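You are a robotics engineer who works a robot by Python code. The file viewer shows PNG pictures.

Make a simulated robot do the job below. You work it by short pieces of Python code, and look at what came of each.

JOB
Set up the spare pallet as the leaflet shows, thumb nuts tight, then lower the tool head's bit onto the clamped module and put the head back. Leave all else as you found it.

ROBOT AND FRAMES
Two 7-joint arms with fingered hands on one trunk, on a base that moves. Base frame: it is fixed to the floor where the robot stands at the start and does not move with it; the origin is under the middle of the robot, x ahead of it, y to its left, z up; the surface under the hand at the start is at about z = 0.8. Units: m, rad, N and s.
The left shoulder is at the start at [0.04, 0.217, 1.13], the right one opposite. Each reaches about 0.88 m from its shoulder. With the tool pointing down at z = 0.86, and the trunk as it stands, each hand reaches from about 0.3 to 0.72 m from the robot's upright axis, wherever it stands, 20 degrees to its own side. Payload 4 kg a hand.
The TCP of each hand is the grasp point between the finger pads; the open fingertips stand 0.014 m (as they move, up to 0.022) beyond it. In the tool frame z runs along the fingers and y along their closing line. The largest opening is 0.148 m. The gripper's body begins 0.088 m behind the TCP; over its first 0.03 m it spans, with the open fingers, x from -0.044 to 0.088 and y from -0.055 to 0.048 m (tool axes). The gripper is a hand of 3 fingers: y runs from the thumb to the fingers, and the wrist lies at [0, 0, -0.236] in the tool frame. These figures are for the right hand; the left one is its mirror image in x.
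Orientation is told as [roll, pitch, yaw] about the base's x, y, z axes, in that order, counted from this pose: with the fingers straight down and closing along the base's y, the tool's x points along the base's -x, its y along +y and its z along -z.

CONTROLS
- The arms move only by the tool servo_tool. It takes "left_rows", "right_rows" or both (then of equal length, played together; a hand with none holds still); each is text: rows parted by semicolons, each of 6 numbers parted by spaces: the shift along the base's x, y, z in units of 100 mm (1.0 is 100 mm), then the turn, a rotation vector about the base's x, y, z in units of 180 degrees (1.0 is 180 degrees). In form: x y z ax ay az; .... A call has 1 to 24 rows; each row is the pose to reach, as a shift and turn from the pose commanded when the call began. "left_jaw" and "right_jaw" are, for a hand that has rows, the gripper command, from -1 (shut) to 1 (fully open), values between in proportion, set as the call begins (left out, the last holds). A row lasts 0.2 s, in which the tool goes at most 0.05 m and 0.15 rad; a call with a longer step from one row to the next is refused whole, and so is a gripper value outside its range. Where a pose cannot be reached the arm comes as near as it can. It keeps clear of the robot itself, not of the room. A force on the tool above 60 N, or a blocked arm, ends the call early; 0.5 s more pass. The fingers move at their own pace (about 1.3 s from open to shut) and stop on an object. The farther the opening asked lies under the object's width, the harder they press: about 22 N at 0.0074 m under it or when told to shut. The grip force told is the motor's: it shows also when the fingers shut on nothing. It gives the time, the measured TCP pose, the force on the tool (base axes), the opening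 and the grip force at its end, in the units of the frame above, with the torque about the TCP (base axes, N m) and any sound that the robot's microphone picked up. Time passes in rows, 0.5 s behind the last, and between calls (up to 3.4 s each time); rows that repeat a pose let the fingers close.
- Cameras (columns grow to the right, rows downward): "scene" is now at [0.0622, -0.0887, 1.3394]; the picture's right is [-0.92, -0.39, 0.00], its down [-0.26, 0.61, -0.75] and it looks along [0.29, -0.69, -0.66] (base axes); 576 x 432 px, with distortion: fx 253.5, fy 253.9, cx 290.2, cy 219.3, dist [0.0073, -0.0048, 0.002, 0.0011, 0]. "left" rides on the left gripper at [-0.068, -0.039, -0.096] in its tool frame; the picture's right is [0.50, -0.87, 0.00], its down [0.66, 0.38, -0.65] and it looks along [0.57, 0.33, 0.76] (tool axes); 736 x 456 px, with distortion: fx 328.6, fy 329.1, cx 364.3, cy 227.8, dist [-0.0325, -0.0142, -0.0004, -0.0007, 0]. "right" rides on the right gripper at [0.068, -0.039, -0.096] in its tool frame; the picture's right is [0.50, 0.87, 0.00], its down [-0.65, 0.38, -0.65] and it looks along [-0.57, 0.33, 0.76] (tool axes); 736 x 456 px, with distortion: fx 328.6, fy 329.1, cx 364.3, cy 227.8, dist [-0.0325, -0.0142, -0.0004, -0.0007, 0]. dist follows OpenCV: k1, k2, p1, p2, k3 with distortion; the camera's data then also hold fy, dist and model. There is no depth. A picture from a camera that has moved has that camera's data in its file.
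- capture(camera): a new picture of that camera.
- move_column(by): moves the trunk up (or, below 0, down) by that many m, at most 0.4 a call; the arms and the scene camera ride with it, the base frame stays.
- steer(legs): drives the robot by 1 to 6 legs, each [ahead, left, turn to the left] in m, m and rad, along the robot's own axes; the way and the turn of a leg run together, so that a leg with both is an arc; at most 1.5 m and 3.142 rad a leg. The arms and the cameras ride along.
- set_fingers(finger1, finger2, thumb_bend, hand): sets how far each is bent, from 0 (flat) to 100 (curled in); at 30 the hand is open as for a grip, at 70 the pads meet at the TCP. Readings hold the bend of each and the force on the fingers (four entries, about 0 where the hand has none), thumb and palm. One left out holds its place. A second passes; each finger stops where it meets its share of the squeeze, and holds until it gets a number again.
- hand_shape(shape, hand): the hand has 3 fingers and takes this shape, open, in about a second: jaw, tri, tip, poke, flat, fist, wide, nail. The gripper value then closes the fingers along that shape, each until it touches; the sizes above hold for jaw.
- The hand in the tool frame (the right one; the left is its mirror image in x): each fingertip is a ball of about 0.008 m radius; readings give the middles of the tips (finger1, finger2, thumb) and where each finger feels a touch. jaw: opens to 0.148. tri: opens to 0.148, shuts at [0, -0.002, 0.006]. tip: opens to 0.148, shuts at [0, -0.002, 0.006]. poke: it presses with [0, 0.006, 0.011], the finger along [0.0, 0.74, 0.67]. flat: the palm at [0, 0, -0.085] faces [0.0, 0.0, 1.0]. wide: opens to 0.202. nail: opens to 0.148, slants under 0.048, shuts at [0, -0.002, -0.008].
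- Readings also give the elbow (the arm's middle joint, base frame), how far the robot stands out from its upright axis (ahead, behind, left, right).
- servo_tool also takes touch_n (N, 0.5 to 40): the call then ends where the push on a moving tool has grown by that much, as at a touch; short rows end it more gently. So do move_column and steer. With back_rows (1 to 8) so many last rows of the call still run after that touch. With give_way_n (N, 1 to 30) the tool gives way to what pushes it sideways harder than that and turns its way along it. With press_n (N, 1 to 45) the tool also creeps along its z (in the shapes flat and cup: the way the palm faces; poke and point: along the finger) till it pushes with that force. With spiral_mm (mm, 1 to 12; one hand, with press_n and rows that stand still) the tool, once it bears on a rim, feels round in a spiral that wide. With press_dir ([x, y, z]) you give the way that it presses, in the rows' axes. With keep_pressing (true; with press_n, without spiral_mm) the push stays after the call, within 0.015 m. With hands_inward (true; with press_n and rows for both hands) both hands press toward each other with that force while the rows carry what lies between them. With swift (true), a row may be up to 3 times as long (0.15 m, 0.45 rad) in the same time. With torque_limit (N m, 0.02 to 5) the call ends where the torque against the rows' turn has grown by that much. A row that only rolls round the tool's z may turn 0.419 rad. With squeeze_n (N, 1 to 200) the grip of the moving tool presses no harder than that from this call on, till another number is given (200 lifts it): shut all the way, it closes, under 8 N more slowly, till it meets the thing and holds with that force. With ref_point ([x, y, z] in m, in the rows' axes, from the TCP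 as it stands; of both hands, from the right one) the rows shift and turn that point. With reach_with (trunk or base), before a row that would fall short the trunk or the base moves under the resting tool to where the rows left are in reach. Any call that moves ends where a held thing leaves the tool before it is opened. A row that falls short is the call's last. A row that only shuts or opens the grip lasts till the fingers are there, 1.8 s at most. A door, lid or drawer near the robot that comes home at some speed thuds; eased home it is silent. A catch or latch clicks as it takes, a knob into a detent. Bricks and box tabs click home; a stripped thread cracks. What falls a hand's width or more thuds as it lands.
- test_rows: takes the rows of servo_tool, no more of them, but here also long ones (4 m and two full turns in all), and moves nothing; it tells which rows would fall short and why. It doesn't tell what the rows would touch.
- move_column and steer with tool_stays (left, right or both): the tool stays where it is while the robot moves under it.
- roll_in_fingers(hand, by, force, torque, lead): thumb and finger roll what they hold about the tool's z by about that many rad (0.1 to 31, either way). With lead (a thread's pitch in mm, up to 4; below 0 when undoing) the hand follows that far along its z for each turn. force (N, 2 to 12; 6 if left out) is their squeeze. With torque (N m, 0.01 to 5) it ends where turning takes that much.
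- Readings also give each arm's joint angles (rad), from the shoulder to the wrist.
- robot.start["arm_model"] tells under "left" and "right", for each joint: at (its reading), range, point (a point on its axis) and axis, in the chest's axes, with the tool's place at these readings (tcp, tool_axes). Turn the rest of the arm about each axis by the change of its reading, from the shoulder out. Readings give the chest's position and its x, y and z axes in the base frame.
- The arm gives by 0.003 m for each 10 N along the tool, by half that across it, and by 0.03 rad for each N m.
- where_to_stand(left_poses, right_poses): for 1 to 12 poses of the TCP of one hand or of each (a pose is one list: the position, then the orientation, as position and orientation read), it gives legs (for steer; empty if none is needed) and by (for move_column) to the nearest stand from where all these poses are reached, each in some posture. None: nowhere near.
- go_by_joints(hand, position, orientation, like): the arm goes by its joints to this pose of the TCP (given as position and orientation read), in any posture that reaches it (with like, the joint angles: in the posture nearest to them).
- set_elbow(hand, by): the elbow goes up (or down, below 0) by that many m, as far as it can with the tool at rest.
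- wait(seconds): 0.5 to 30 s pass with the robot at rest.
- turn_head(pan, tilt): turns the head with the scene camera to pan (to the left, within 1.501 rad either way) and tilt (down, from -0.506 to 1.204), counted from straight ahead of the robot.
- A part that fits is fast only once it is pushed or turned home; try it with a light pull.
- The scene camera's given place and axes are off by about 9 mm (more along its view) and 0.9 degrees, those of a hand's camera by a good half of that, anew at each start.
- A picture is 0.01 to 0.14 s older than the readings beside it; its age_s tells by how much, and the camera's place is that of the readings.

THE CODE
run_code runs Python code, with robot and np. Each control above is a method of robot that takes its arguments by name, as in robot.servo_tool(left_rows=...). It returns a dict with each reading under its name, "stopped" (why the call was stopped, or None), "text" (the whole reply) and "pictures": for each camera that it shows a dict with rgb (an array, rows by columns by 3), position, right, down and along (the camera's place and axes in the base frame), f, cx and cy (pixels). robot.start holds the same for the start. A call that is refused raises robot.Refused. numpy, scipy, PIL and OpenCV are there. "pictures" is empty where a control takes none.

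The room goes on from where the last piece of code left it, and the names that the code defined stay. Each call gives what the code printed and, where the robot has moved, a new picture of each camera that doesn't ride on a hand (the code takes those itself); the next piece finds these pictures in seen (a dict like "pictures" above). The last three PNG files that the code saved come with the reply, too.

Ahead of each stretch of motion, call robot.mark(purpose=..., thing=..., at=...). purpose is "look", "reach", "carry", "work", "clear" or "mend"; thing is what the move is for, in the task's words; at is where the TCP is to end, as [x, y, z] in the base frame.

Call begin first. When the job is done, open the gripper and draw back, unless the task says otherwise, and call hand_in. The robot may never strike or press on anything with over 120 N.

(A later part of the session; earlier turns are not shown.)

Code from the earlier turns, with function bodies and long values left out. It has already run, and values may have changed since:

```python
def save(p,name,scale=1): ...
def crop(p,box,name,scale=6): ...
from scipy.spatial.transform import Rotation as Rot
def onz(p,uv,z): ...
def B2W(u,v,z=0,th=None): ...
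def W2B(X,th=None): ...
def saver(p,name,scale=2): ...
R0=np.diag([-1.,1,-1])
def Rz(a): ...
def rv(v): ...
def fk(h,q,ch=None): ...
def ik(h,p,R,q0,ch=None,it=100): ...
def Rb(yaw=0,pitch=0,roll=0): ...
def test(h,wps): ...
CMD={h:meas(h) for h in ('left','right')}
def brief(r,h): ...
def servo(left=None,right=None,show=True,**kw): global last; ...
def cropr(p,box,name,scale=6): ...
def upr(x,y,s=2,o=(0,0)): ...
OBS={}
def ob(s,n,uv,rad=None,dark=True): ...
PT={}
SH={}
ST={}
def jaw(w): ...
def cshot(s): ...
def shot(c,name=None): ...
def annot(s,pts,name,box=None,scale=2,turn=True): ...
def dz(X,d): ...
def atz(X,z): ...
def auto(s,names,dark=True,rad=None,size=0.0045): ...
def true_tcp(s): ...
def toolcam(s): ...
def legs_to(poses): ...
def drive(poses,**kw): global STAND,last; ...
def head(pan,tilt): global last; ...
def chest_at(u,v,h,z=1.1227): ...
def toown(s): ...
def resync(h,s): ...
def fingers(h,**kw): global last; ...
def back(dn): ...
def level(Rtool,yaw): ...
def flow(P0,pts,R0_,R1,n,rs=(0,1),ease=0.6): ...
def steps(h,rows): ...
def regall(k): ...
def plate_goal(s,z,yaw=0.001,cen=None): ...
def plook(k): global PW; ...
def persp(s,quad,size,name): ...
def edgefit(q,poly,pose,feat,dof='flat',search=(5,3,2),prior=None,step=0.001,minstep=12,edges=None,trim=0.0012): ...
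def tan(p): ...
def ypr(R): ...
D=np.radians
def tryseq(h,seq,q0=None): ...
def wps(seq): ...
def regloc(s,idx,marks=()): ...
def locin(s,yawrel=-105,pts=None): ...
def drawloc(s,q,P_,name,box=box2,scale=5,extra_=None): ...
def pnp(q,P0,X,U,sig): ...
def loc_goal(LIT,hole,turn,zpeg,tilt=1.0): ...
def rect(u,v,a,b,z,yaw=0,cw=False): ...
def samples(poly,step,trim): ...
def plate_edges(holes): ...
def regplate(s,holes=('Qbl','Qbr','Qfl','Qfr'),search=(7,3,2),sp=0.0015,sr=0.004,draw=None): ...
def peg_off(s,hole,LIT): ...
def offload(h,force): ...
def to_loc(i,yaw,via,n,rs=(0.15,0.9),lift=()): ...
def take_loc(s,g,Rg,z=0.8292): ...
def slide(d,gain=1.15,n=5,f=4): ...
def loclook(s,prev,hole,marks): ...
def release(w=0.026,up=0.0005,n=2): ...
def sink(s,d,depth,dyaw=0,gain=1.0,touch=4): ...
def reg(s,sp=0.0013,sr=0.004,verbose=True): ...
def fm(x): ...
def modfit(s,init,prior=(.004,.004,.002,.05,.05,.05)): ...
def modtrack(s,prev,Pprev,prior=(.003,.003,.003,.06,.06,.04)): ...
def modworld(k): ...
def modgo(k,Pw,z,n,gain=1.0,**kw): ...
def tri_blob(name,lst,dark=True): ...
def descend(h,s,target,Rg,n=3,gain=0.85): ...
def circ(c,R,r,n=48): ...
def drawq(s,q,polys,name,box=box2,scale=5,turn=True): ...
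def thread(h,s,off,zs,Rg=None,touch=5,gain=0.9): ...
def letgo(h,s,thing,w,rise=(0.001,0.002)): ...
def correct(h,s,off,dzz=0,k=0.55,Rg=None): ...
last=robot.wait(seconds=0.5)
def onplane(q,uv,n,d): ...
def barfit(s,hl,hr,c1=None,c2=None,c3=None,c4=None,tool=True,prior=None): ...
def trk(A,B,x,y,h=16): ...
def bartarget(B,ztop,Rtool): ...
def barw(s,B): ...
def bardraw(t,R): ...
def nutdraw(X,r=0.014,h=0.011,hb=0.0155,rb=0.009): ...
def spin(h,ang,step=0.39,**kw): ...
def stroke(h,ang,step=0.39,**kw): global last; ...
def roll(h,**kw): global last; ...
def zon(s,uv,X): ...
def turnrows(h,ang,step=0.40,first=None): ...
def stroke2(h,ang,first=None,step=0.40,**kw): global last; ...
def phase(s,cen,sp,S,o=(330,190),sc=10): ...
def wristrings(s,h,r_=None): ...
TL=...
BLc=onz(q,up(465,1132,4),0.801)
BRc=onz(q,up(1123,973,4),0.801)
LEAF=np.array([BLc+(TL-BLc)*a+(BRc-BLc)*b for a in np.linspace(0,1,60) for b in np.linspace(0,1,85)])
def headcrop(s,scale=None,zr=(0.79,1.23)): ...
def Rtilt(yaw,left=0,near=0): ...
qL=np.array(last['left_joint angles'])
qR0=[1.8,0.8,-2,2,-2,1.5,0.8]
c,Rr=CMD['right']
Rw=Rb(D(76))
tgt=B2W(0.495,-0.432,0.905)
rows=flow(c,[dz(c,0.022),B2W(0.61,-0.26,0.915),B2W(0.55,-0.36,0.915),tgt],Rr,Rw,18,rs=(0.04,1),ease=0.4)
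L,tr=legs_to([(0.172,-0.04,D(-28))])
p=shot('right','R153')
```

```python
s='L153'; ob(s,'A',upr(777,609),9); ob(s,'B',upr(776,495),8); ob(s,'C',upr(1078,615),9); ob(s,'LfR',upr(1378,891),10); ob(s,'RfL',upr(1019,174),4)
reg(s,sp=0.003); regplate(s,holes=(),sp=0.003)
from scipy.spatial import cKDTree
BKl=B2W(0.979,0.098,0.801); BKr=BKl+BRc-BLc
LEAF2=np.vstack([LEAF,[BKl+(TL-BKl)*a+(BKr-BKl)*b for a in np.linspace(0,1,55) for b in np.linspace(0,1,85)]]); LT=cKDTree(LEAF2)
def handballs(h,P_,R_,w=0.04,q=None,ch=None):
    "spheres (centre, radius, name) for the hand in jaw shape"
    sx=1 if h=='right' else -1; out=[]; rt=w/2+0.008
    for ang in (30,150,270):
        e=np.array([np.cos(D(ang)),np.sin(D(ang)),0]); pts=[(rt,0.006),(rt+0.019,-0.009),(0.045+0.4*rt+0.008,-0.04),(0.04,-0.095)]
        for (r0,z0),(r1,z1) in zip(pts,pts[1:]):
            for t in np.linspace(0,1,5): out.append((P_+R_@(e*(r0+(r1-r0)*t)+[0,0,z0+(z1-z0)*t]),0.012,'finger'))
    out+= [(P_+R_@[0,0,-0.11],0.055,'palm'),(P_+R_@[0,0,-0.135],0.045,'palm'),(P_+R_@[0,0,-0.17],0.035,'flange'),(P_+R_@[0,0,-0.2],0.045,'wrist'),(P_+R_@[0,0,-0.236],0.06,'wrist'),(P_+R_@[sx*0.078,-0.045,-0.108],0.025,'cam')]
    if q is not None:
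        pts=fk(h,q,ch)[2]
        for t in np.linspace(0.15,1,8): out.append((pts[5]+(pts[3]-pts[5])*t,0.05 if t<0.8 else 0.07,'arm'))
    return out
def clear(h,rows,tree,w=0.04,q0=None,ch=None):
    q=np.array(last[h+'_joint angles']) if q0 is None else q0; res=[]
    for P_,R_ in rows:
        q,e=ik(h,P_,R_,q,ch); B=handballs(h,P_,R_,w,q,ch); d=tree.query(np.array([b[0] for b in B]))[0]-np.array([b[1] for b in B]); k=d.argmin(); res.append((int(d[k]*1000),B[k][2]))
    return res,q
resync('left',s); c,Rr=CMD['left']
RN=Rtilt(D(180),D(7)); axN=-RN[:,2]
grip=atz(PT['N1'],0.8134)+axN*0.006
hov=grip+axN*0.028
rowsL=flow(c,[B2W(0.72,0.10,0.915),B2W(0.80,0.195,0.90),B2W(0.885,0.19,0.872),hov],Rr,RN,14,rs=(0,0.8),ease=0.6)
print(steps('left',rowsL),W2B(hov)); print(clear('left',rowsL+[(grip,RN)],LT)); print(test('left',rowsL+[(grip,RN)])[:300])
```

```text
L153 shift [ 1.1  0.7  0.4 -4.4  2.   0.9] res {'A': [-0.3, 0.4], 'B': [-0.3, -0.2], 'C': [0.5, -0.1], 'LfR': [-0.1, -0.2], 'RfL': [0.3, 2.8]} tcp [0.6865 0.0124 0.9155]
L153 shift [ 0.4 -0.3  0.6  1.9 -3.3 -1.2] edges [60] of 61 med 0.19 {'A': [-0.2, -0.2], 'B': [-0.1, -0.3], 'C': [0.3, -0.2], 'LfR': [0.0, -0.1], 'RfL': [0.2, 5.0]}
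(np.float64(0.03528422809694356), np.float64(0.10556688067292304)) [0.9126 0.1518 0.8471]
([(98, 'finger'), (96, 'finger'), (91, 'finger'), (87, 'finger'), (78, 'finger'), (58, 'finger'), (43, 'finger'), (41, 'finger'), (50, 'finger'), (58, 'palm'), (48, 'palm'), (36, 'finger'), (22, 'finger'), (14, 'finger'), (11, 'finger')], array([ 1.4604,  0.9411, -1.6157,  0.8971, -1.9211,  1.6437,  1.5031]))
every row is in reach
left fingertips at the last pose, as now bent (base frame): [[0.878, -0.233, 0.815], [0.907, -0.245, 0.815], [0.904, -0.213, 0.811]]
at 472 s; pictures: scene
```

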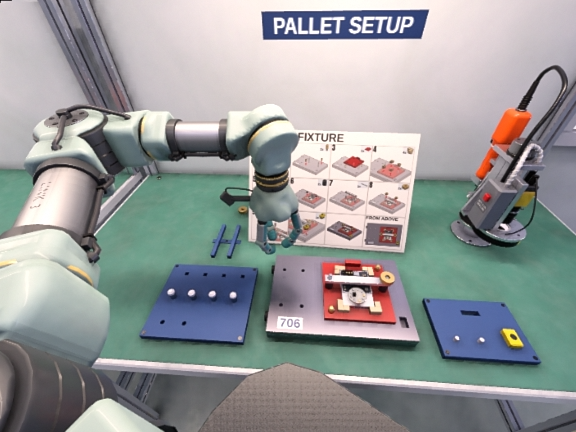

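```python
LT1=cKDTree(LEAF)
for yw in (160,170,180,190):
    for tl in (5,7):
        R_=Rtilt(D(yw),D(tl)); g=atz(PT['N1'],0.8134)-R_[:,2]*0.006
        B=handballs('left',g,R_); d=LT1.query(np.array([b[0] for b in B]))[0]-np.array([b[1] for b in B]); o={}
        for b_,x in zip(B,d): o[b_[2]]=min(o.get(b_[2],9),round(x,3))
        print(yw,tl,o)
print(clear('left',rowsL+[(grip,RN)],LT1))
```

```text
160 5 {'finger': np.float64(0.032), 'palm': np.float64(0.018), 'flange': np.float64(0.03), 'wrist': np.float64(0.01), 'cam': np.float64(0.098)}
160 7 {'finger': np.float64(0.033), 'palm': np.float64(0.022), 'flange': np.float64(0.036), 'wrist': np.float64(0.019), 'cam': np.float64(0.102)}
170 5 {'finger': np.float64(0.025), 'palm': np.float64(0.018), 'flange': np.float64(0.03), 'wrist': np.float64(0.01), 'cam': np.float64(0.087)}
170 7 {'finger': np.float64(0.026), 'palm': np.float64(0.022), 'flange': np.float64(0.036), 'wrist': np.float64(0.019), 'cam': np.float64(0.091)}
180 5 {'finger': np.float64(0.022), 'palm': np.float64(0.018), 'flange': np.float64(0.03), 'wrist': np.float64(0.01), 'cam': np.float64(0.076)}
180 7 {'finger': np.float64(0.023), 'palm': np.float64(0.022), 'flange': np.float64(0.036), 'wrist': np.float64(0.019), 'cam': np.float64(0.079)}
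190 5 {'finger': np.float64(0.024), 'palm': np.float64(0.018), 'flange': np.float64(0.03), 'wrist': np.float64(0.01), 'cam': np.float64(0.063)}
190 7 {'finger': np.float64(0.024), 'palm': np.float64(0.022), 'flange': np.float64(0.036), 'wrist': np.float64(0.019), 'cam': np.float64(0.067)}
([(98, 'finger'), (96, 'finger'), (91, 'finger'), (87, 'finger'), (78, 'finger'), (58, 'finger'), (43, 'finger'), (41, 'finger'), (50, 'finger'), (58, 'palm'), (48, 'palm'), (36, 'finger'), (22, 'finger'), (15, 'finger'), (18, 'wrist')], array([ 1.4604,  0.9411, -1.6157,  0.8971, -1.9211,  1.6437,  1.5031]))
at 472 s; pictures: none, as the robot has not moved
```

```python
hov=B2W(0.9126,0.156,0.843)
rowsL=flow(c,[B2W(0.715,0.11,0.915),B2W(0.80,0.205,0.90),B2W(0.89,0.195,0.866),hov],Rr,RN,14,rs=(0,0.8),ease=0.7)
print(steps('left',rowsL)); print(clear('left',rowsL,LT1)[0])
robot.mark(purpose='reach',thing='thumb nut',at=list(map(float,grip)))
r=servo(left=rowsL+[rowsL[-1]],left_jaw=jaw(0.040))
p=shot('left','L154'); saver(p,'a.png',2); p=shot('scene','S154'); crop(p,(190,90,330,260),'b.png',7)
```

```text
(np.float64(0.03874877713673023), np.float64(0.1078439742902365))
[(99, 'finger'), (99, 'finger'), (97, 'finger'), (94, 'finger'), (85, 'finger'), (64, 'finger'), (50, 'finger'), (50, 'finger'), (61, 'finger'), (65, 'palm'), (54, 'palm'), (39, 'finger'), (26, 'finger'), (19, 'finger')]
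left B=[0.9135 0.1555 0.8412] rpy=[ 0.123  0.002 -3.138] F=[ 0.6 -0.2  0.1] M=[-0.03 -0.03  0.02] w=0.0391 g=0.0 ff=[0.1, 0.0, 0.0, 0.0, 0.1, 0.0] q=[ 1.49  0.98 -1.59  0.94 -1.96  1.7   1.49]
  t=475.5 stopped=None left joints allow a turn about the tool's z of: [4.538, -1.571]
at 475 s; pictures: scene, a.png, b.png
```

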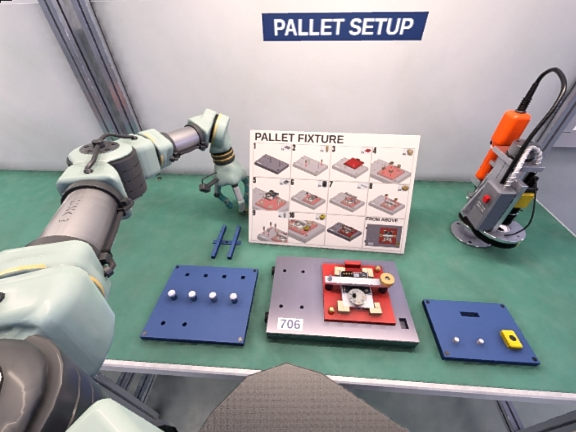

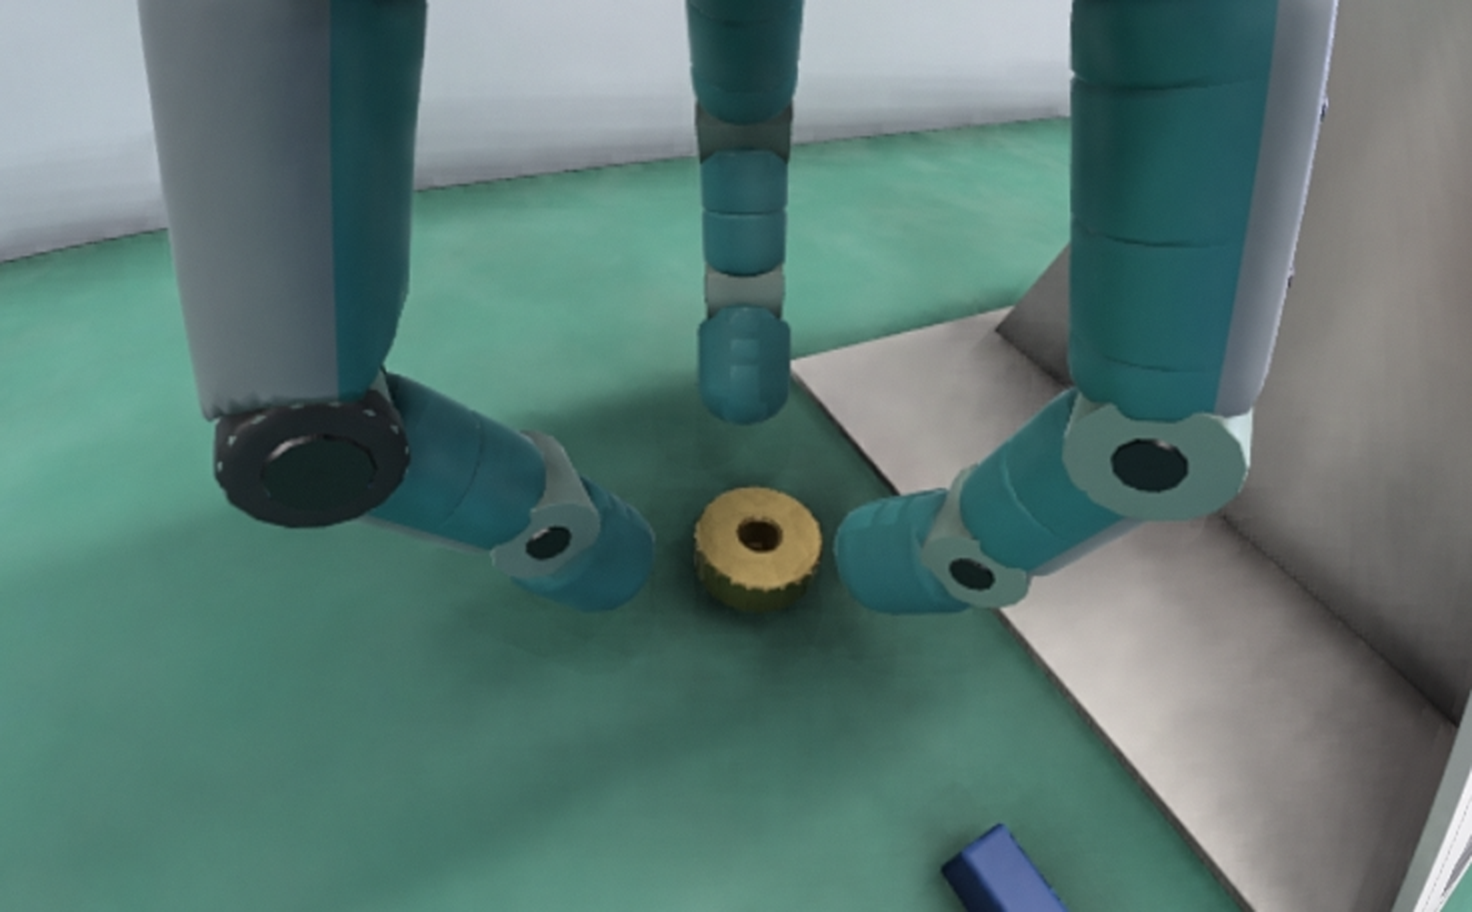

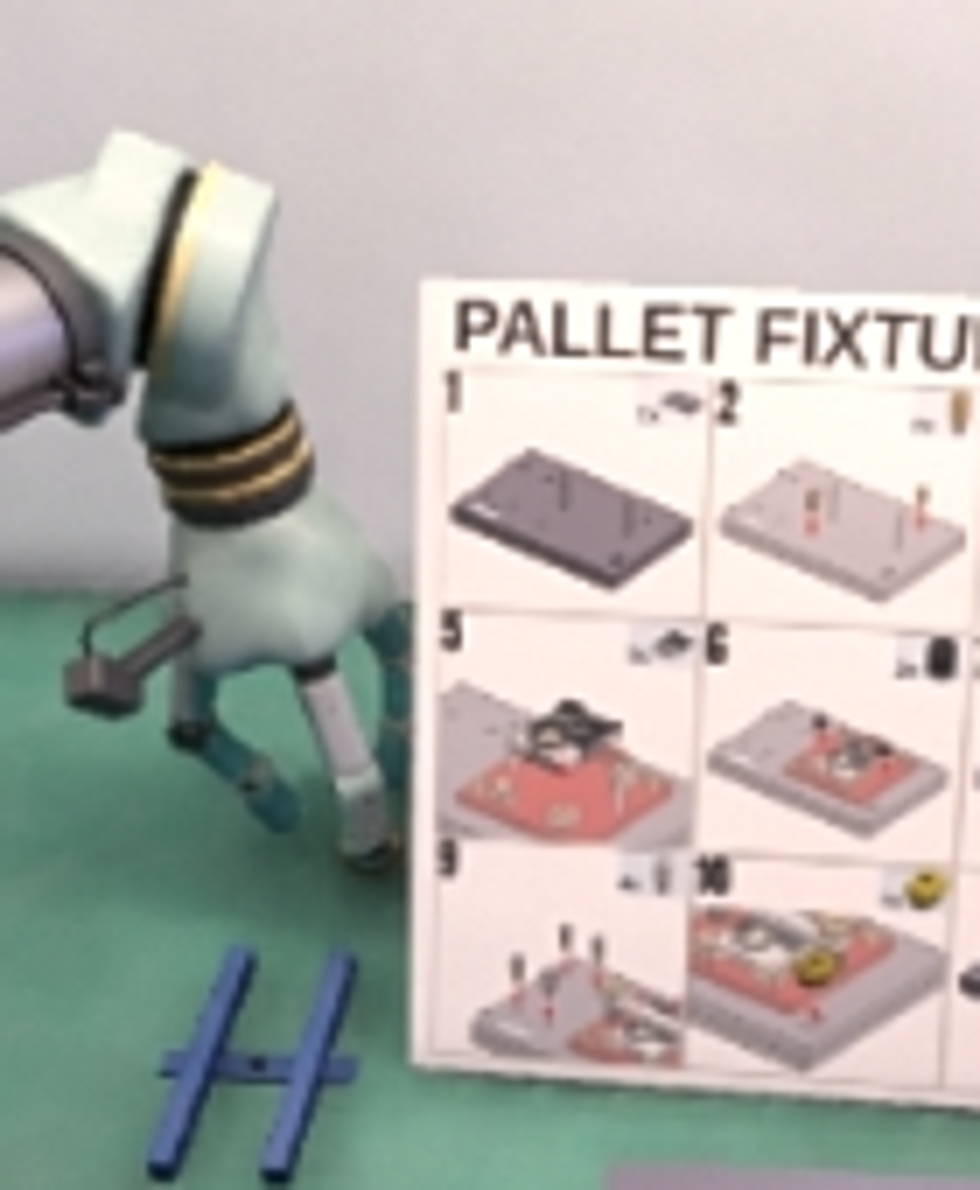

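```python
s='L154'; q=cshot(s); N1b=onz(q,upr(759,534),0.8154); print(W2B(N1b),W2B(PT['N1']))
annot(s,nutdraw(N1b,r=0.0138,h=0.010,hb=0.015,rb=0.008),'a.png',(335,230,425,320),10)
a,Ra=toown(s); print(W2B(a))
RN4=Rtilt(D(180),D(4))
g4=atz(N1b,0.8120)-RN4[:,2]*0.006
resync('left',s); c,Rr=CMD['left']; print(W2B(g4))
print(clear('left',[(g4,RN4)],LT1)[0])
```

```text
[0.9128 0.1498 0.8154] [0.9126 0.1477 0.8154]
[0.9127 0.1566 0.8402]
[0.9128 0.1502 0.818 ]
[(8, 'wrist')]
at 475 s; pictures: a.png
```

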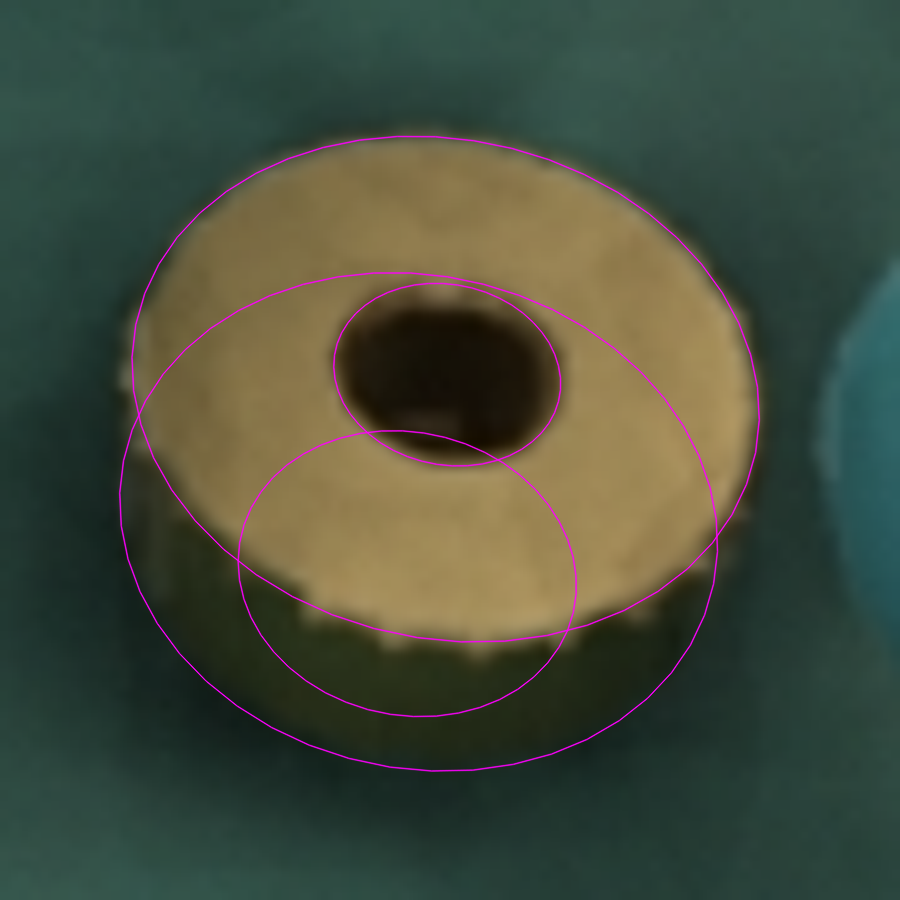

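```python
RN45=Rtilt(D(180),D(4.5)); g4=atz(N1b,0.8122)-RN45[:,2]*0.006
rows=[(c+(g4-c)*np.array([f,f,0])+np.array([0,0,(g4-c)[2]*fz]),rv(Rot.from_matrix(RN45@Rr.T).as_rotvec()*f)@Rr) for f,fz in [(0.5,0.15),(0.9,0.35),(1,0.6),(1,0.85),(1,1)]]
r=servo(left=rows,touch_n=3)
print(last['left_fingertips'],last.get('left_touch'))
p=shot('left','L155'); saver(p,'a.png',2); p=shot('scene','S155'); crop(p,(190,90,330,260),'b.png',7)
```

```text
left B=[0.9127 0.149  0.8189] rpy=[ 0.08  -0.003  3.14 ] F=[ 0.9  0.1 -0.2] M=[-0.   -0.02  0.01] w=0.0391 g=0.0 ff=[0.0, 0.1, 0.0, 0.0, 0.0, 0.0] q=[ 1.45  0.95 -1.6   0.93 -1.98  1.67  1.52]
  t=477.0 stopped=None left joints allow a turn about the tool's z of: [4.538, -1.571]
[[-0.0241, 0.0143, 0.0069], [0.0237, 0.0137, 0.0062], [0.0002, -0.0282, 0.0059]] None
at 477 s; pictures: scene, a.png, b.png
```

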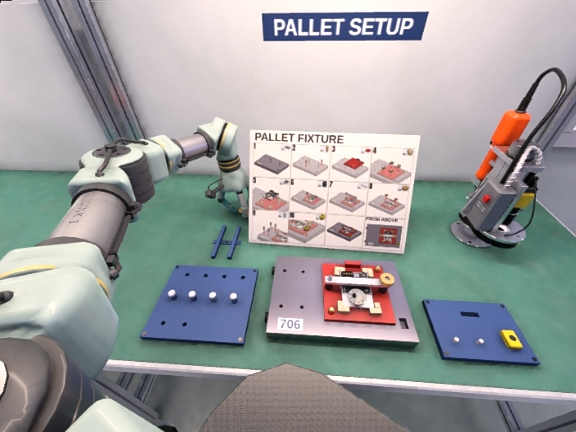

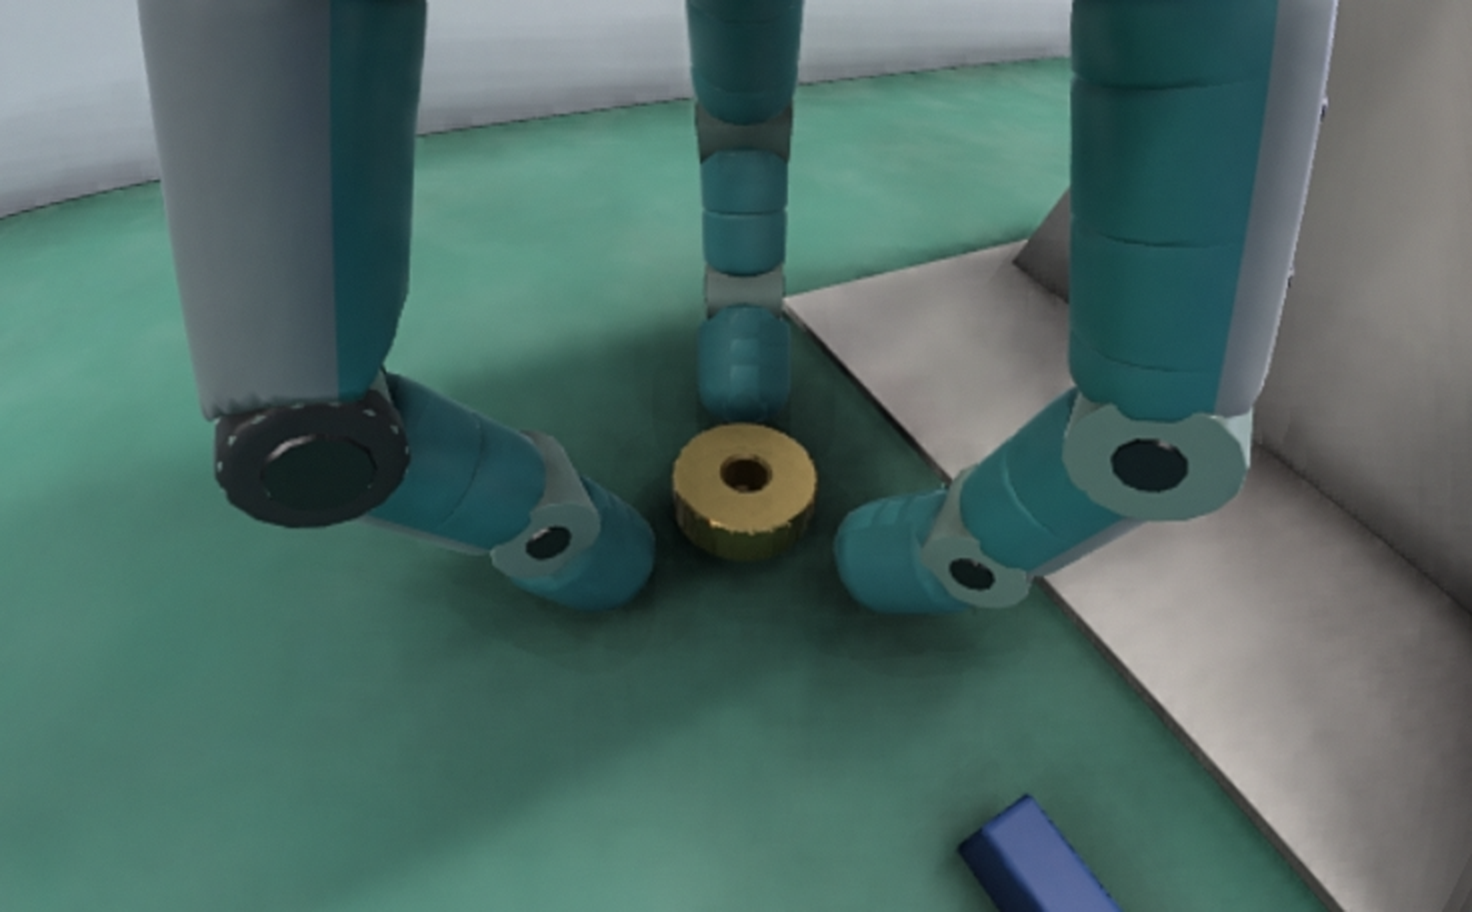

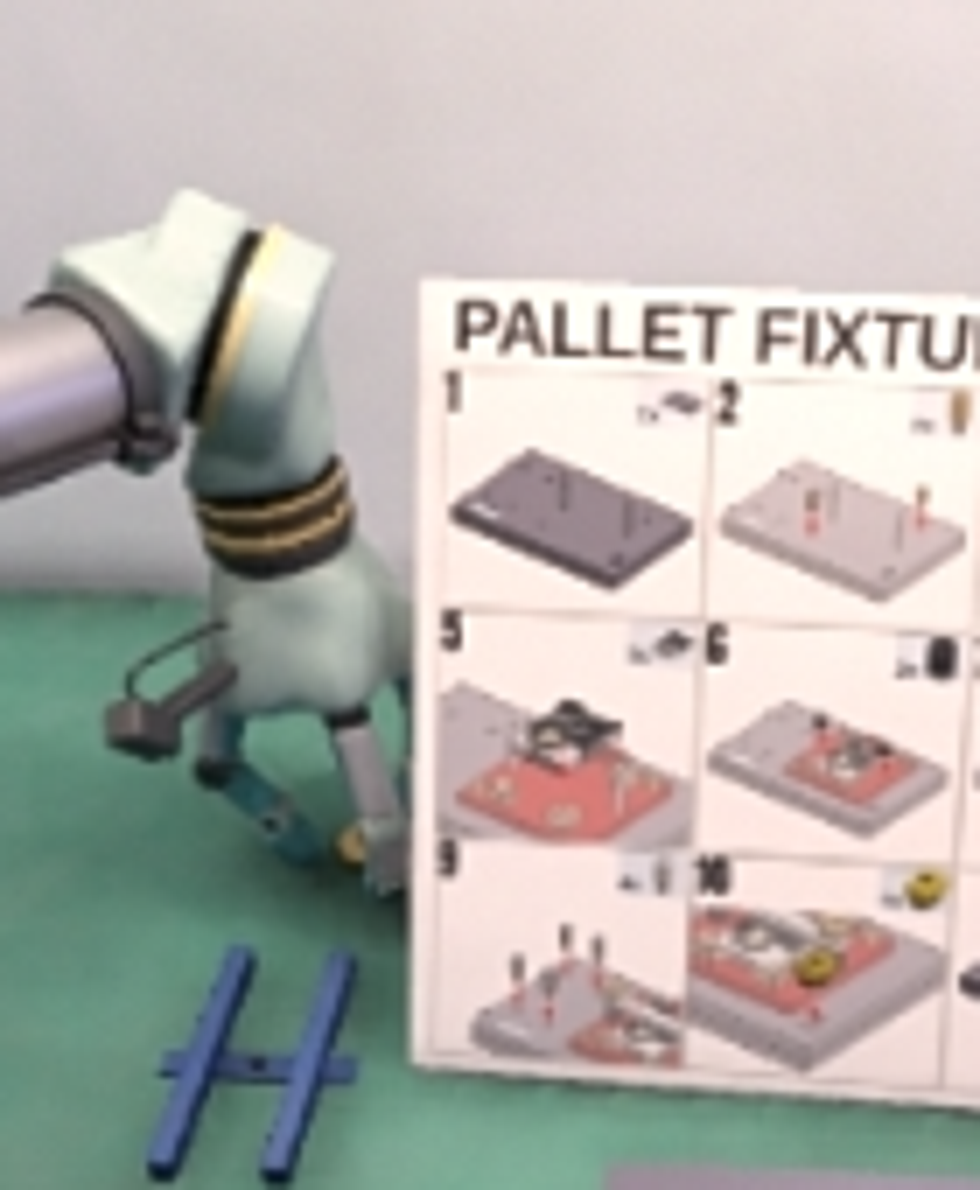

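```python
s='L155'; OBS[(s,'N1')]=upr(746,472); PT['N1']=N1b; reg(s); a,Ra=true_tcp(s); print(Ra.T@(N1b-a))
annot(s,nutdraw(N1b,r=0.0138,h=0.010,hb=0.015,rb=0.008),'b.png',(325,200,420,290),10)
c,Rr=CMD['left']
r=servo(left=[(dz(c,-0.0005),Rr)]*2,left_jaw=-1,squeeze_n=9)
print(last['left_fingertips'],last.get('left_touch'))
p=shot('left','L156'); saver(p,'a.png',2)
```

```text
L155 shift [ 0.1  1.2 -0.8  0.1 -0.   0. ] res {'N1': [0.0, -0.1]} tcp [0.9121 0.1508 0.8184]
[0.0007 0.0007 0.0031]
left B=[0.9124 0.1491 0.8186] rpy=[ 0.08  -0.003  3.141] F=[-0.1  0.2 -0.3] M=[0.02 0.04 0.01] w=0.0257 g=9.0 ff=[7.6, 7.6, 0.0, 0.0, 7.0, 0.0] q=[ 1.45  0.95 -1.6   0.93 -1.98  1.67  1.53]
  t=478.6 stopped=None left joints allow a turn about the tool's z of: [4.538, -1.571]
[[-0.0169, 0.0096, 0.005], [0.0163, 0.0088, 0.0061], [0.0002, -0.0184, 0.005]] [[-0.0116, 0.0071, 0.0056], [0.0121, 0.0064, 0.0045], [0.0003, -0.0147, 0.0057]]
at 479 s; pictures: scene, b.png, a.png
```

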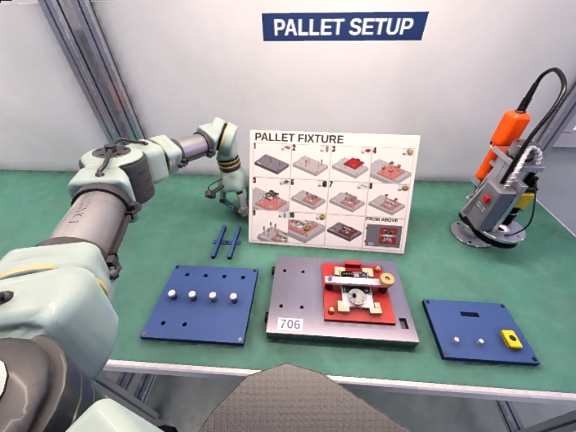

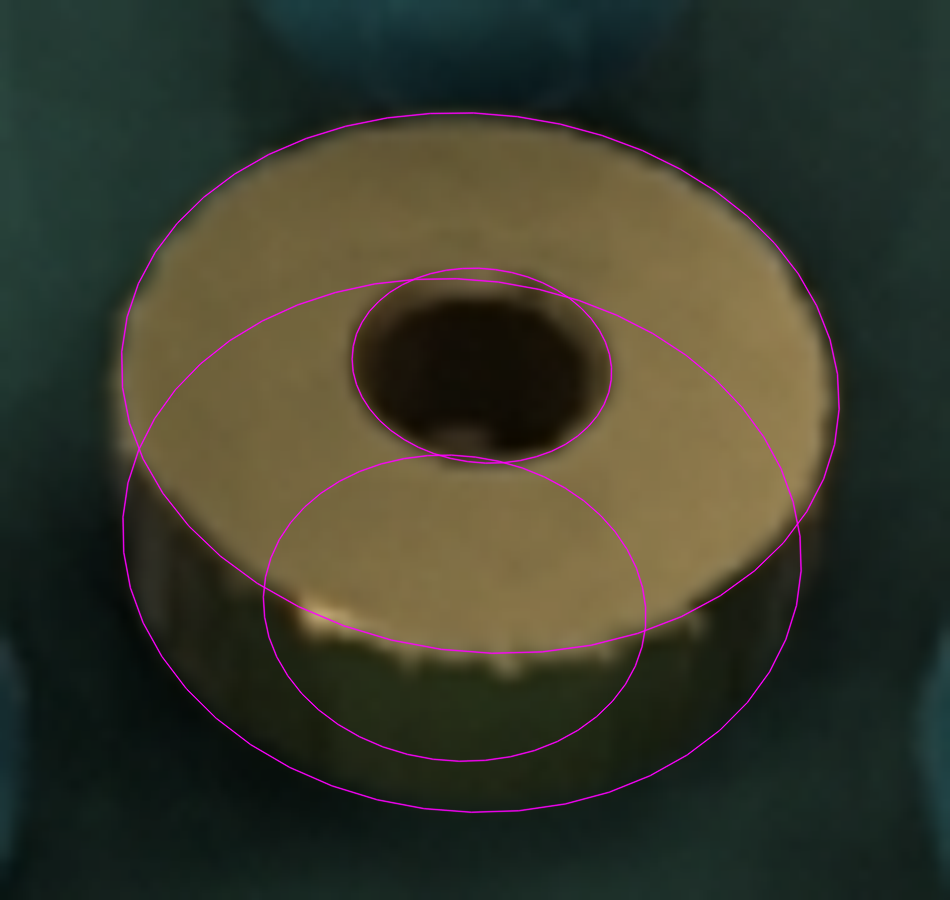

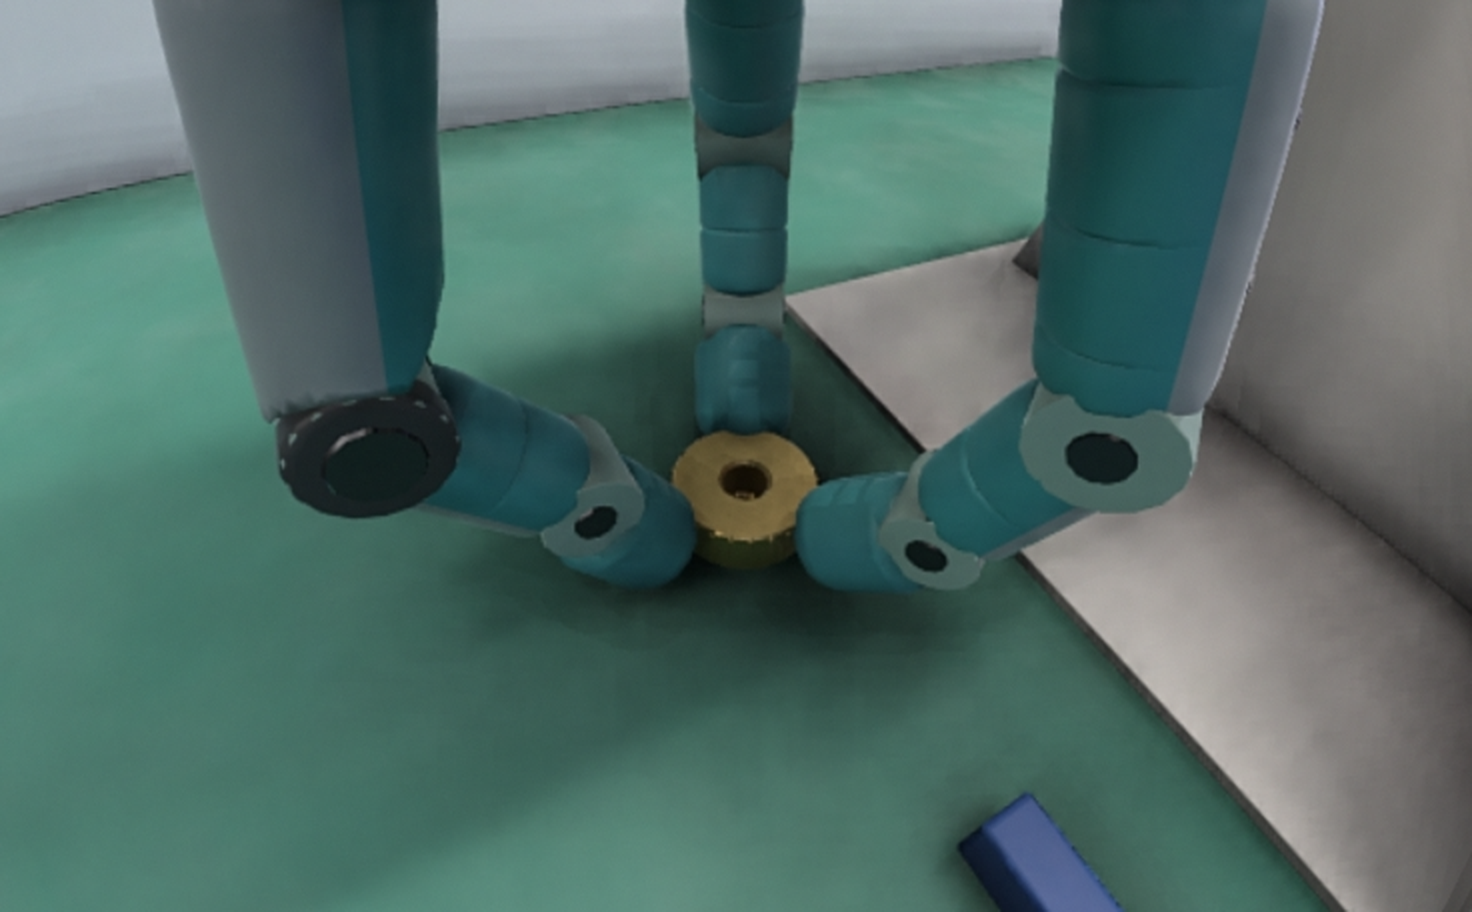

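```python
s='L156'; SH[s]=SH['L155'].copy(); a,Ra=true_tcp(s); NTL=Ra.T@(onz(cshot(s),upr(746,479),0.8154)-a); NAX=Ra.T@np.array([0,0,1.]); print(NTL,NAX)
Rs=Rz(D(-12))@Ra
tgt=atz(PT['s1'],0.901)-Rs@NTL
resync('left',s); c,Rr=CMD['left']
rows=flow(c,[c+B2W(-0.002,0.008,0.025),B2W(0.875,0.195,0.878),B2W(0.77,0.175,0.91),B2W(0.68,0.04,0.92),B2W(0.636,-0.08,0.912),tgt],Rr,Rs,19,rs=(0.3,0.9),ease=0.8)
print(steps('left',rows)); print(clear('left',rows,LT1)); print(test('left',rows)[:100])
robot.mark(purpose='carry',thing='thumb nut',at=list(map(float,dz(tgt,-0.013))))
r=servo(left=rows+[rows[-1]]*2)
print(last['left_fingertips'],last.get('left_touch'))
p=shot('left','L157'); saver(p,'a.png',2); p=shot('scene','S157'); crop(p,(280,220,400,330),'b.png',9)
```

```text
[-0.001  -0.0003  0.0028] [-0.0047  0.0796 -0.9968]
(np.float64(0.041198200744827704), np.float64(0.021954090503582855))
([(14, 'wrist'), (19, 'palm'), (24, 'palm'), (39, 'palm'), (50, 'palm'), (57, 'finger'), (42, 'finger'), (46, 'finger'), (58, 'finger'), (75, 'finger'), (91, 'finger'), (106, 'finger'), (118, 'finger'), (127, 'finger'), (134, 'finger'), (139, 'finger'), (142, 'finger'), (142, 'finger'), (142, 'finger')], array([ 1.5724,  0.7147, -1.5228,  2.0523, -2.1388,  1.8624,  2.5983]))
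every row is in reach
left fingertips at the last pose, as now bent (base frame): [[0.515, -0.348, 0
left B=[ 0.6304 -0.1076  0.9043] rpy=[0.082 0.001 2.936] F=[-0.5 -0.8 -0.5] M=[-0.02  0.01  0.02] w=0.0250 g=9.3 ff=[7.6, 8.3, 0.0, 0.0, 6.3, 0.0] q=[ 1.61  0.73 -1.54  2.07 -2.11  1.84  2.62]
  t=483.7 stopped=None left joints allow a turn about the tool's z of: [5.76, -0.873]
[[-0.0169, 0.0096, 0.005], [0.0176, 0.0097, 0.0062], [0.0002, -0.0184, 0.005]] [[-0.0112, 0.0083, 0.0045], [0.0119, 0.0083, 0.0053], [0.0001, -0.0126, 0.0065]]
at 484 s; pictures: scene, a.png, b.png
```

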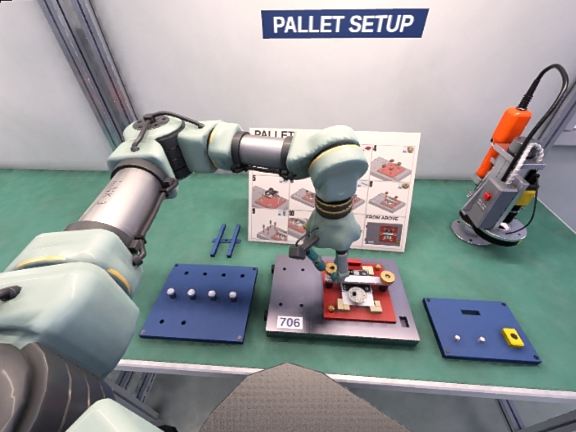

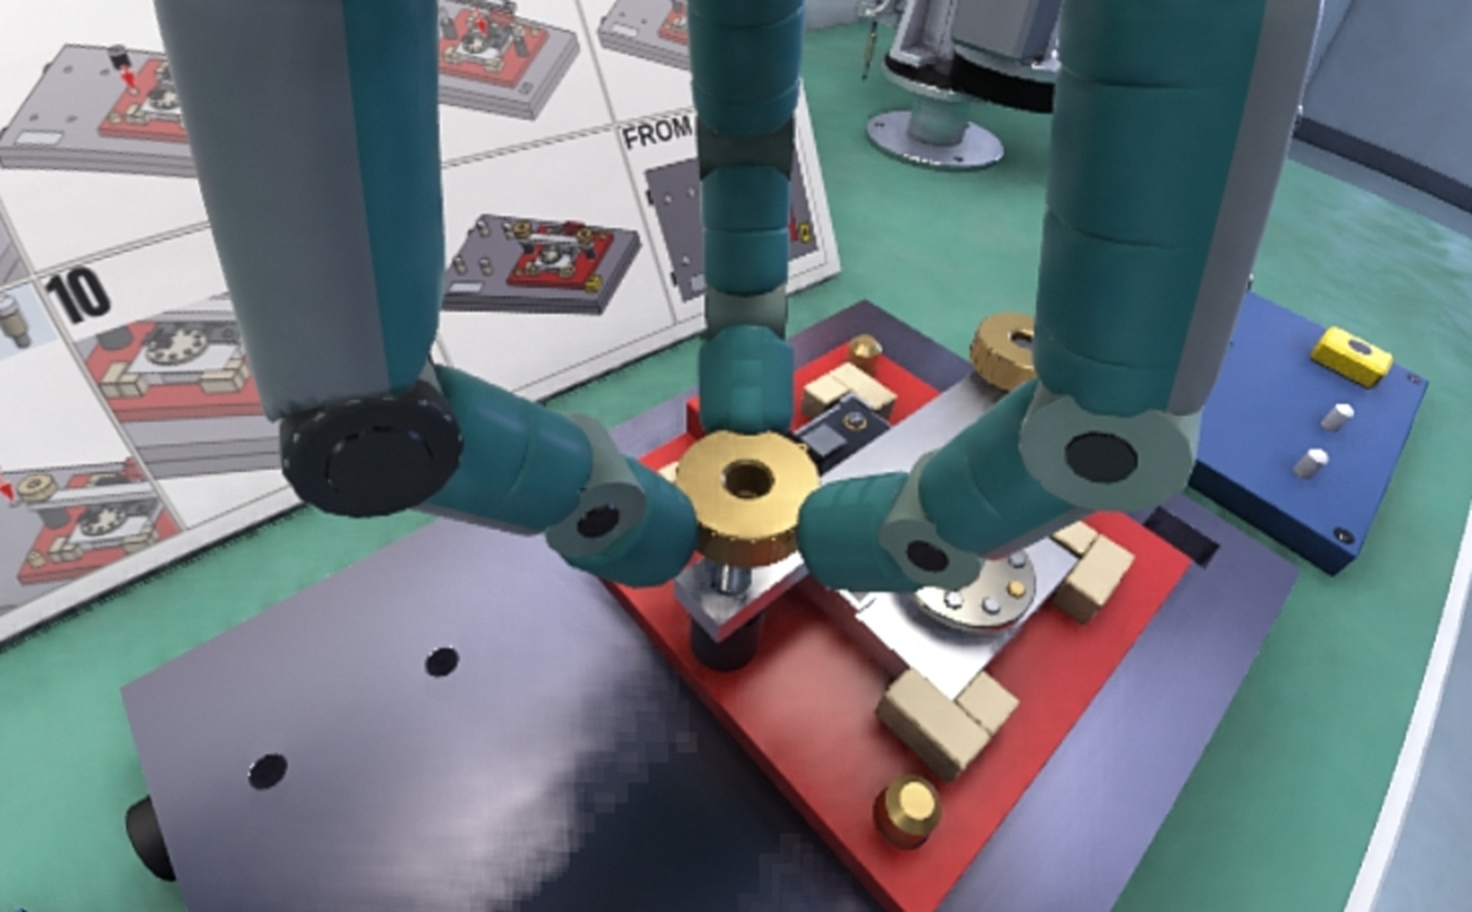

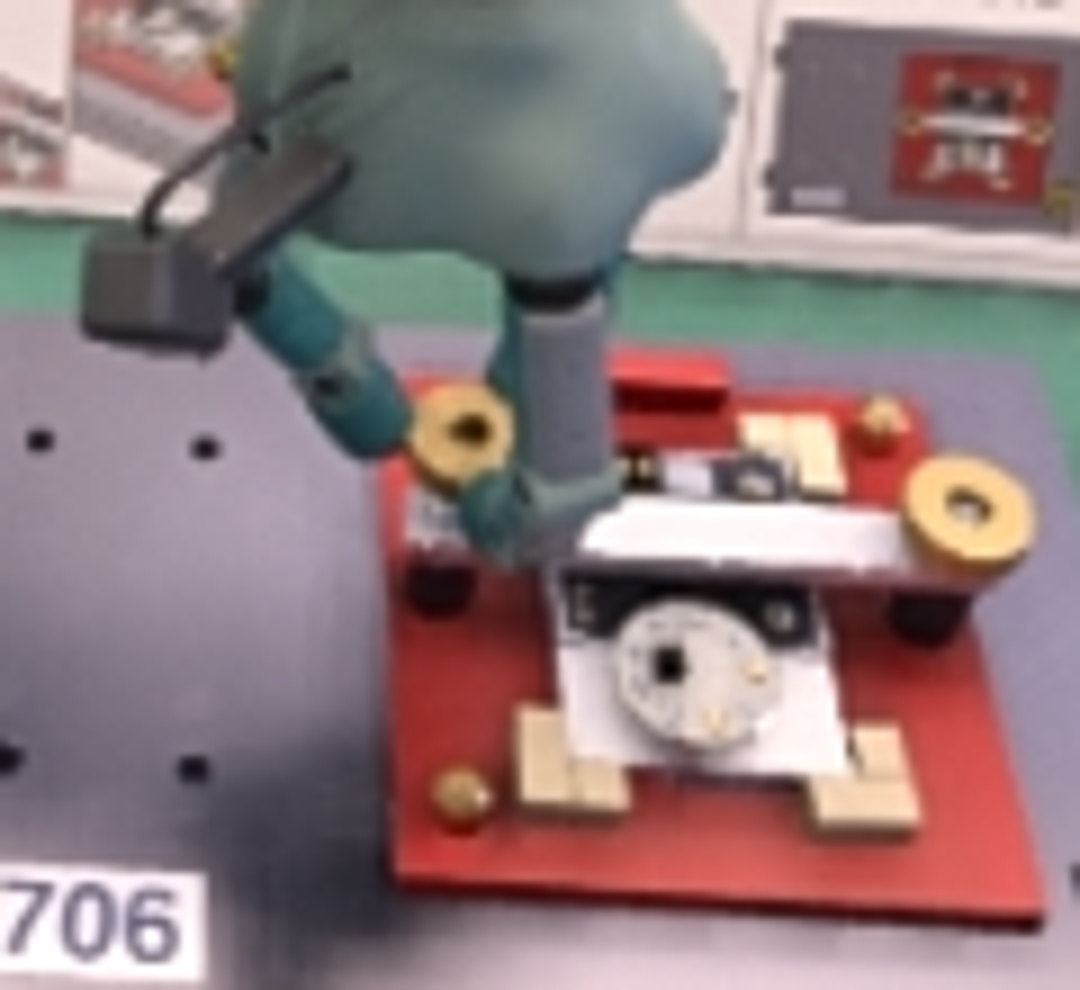

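```python
s='L157'; ob(s,'A',upr(267,771),12); ob(s,'B',upr(441,661),10); ob(s,'RfL',upr(1344,535),6)
reg(s,sp=0.002); regplate(s,holes=(),sp=0.002)
a,Ra=true_tcp(s); q=toolcam(s); NTL2=onplane(q,upr(749,479),[0,0,1],NTL[2]); print(NTL2)
Nw=a+Ra@NTL2; print('nut-stud',np.round(W2B(Nw-PT['s1'])*1000,1),ypr(Ra@R0),W2B(Ra@NAX))
d=nutdraw(Nw,r=0.0138,h=0.010,hb=0.015,rb=0.008); d['st']=circ(atz(PT['s1'],0.8675),np.eye(3),0.004); d['sp']=circ(atz(PT['s1'],0.838),np.eye(3),0.009); d['st2']=circ(PT['s1'],np.eye(3),0.003)
annot(s,d,'a.png',(320,200,430,345),9)
```

```text
L157 shift [ 0.3  0.5  0.7 -0.8  1.1  1.9] res {'A': [0.0, 0.0], 'B': [-0.0, -0.1], 'RfL': [-0.0, 0.1]} tcp [ 0.6303 -0.108   0.904 ]
L157 shift [-0.1  0.5  0.9  0.4 -0.6  1. ] edges [108] of 108 med 0.13 {'A': [-0.2, 0.2], 'B': [0.1, 0.0], 'RfL': [0.3, 0.8]}
[-0.0013  0.0002  0.0028]
nut-stud [-0.1 -1.2 21.4] [ 0.08   -0.0002  2.9333] [-0.0043  0.0013  1.    ]
at 484 s; pictures: a.png
```

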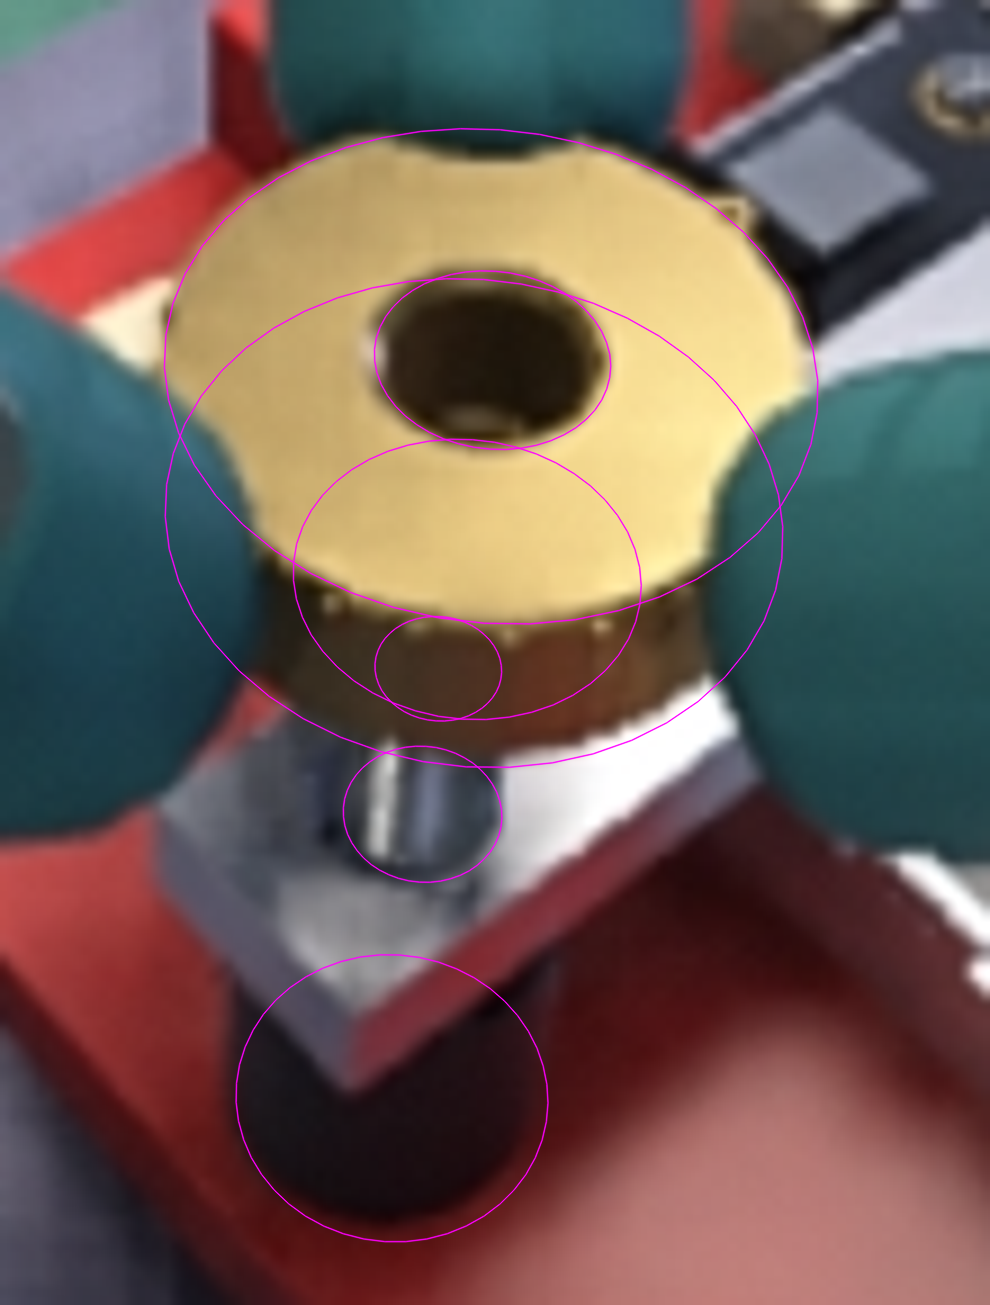

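```python
resync('left','L157'); c,Rr=CMD['left']; p1=c+B2W(0.0002,0.0012,0)
r=servo(left=[(dz(p1,-z),Rr) for z in (0.002,0.0045,0.007,0.010,0.012,0.014,0.016,0.0175)],touch_n=3)
print(last['left_fingertips'],last.get('left_touch'))
p=shot('left','L158'); cropr(p,(300,170,460,350),'a.png',6)
s='L158'; SH[s]=SH['L157'].copy(); auto(s,['A','B']); regplate(s,holes=()); print(W2B(true_tcp(s)[0]))
```

```text
left B=[ 0.6313 -0.1059  0.8921] rpy=[0.079 0.    2.936] F=[-1.7  1.6 -3.7] M=[ 0.06 -0.01  0.02] w=0.0248 g=8.5 ff=[8.8, 7.4, 0.1, 0.1, 7.3, 0.0] q=[ 1.59  0.73 -1.56  2.07 -2.13  1.82  2.62]
  t=485.7 stopped=stopped in row 7 (left hand): the force on the tool changed by as much as was asked; the commanded pose now lies on the row's line, as far along as the tool got left joints allow a turn about the tool's z of: [5.76, -0.873] | stopped in row 7 (left hand): the force on the tool changed by as much as was asked; the commanded pose now lies on the row's line, as far along as the tool got
[[-0.0169, 0.0096, 0.005], [0.0166, 0.0098, 0.0066], [0.0002, -0.0184, 0.005]] [[-0.0122, 0.0077, 0.0043], [0.0112, 0.0083, 0.0053], [0.0, -0.0135, 0.0057]]
L158 shift [-0.4 -0.4  0.6  0.   0.3 -0.4] edges [104] of 105 med 0.11 {'A': [-0.3, 0.1], 'B': [0.1, -0.1]}
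[ 0.6298 -0.107   0.8917]
at 486 s; pictures: scene, a.png
```

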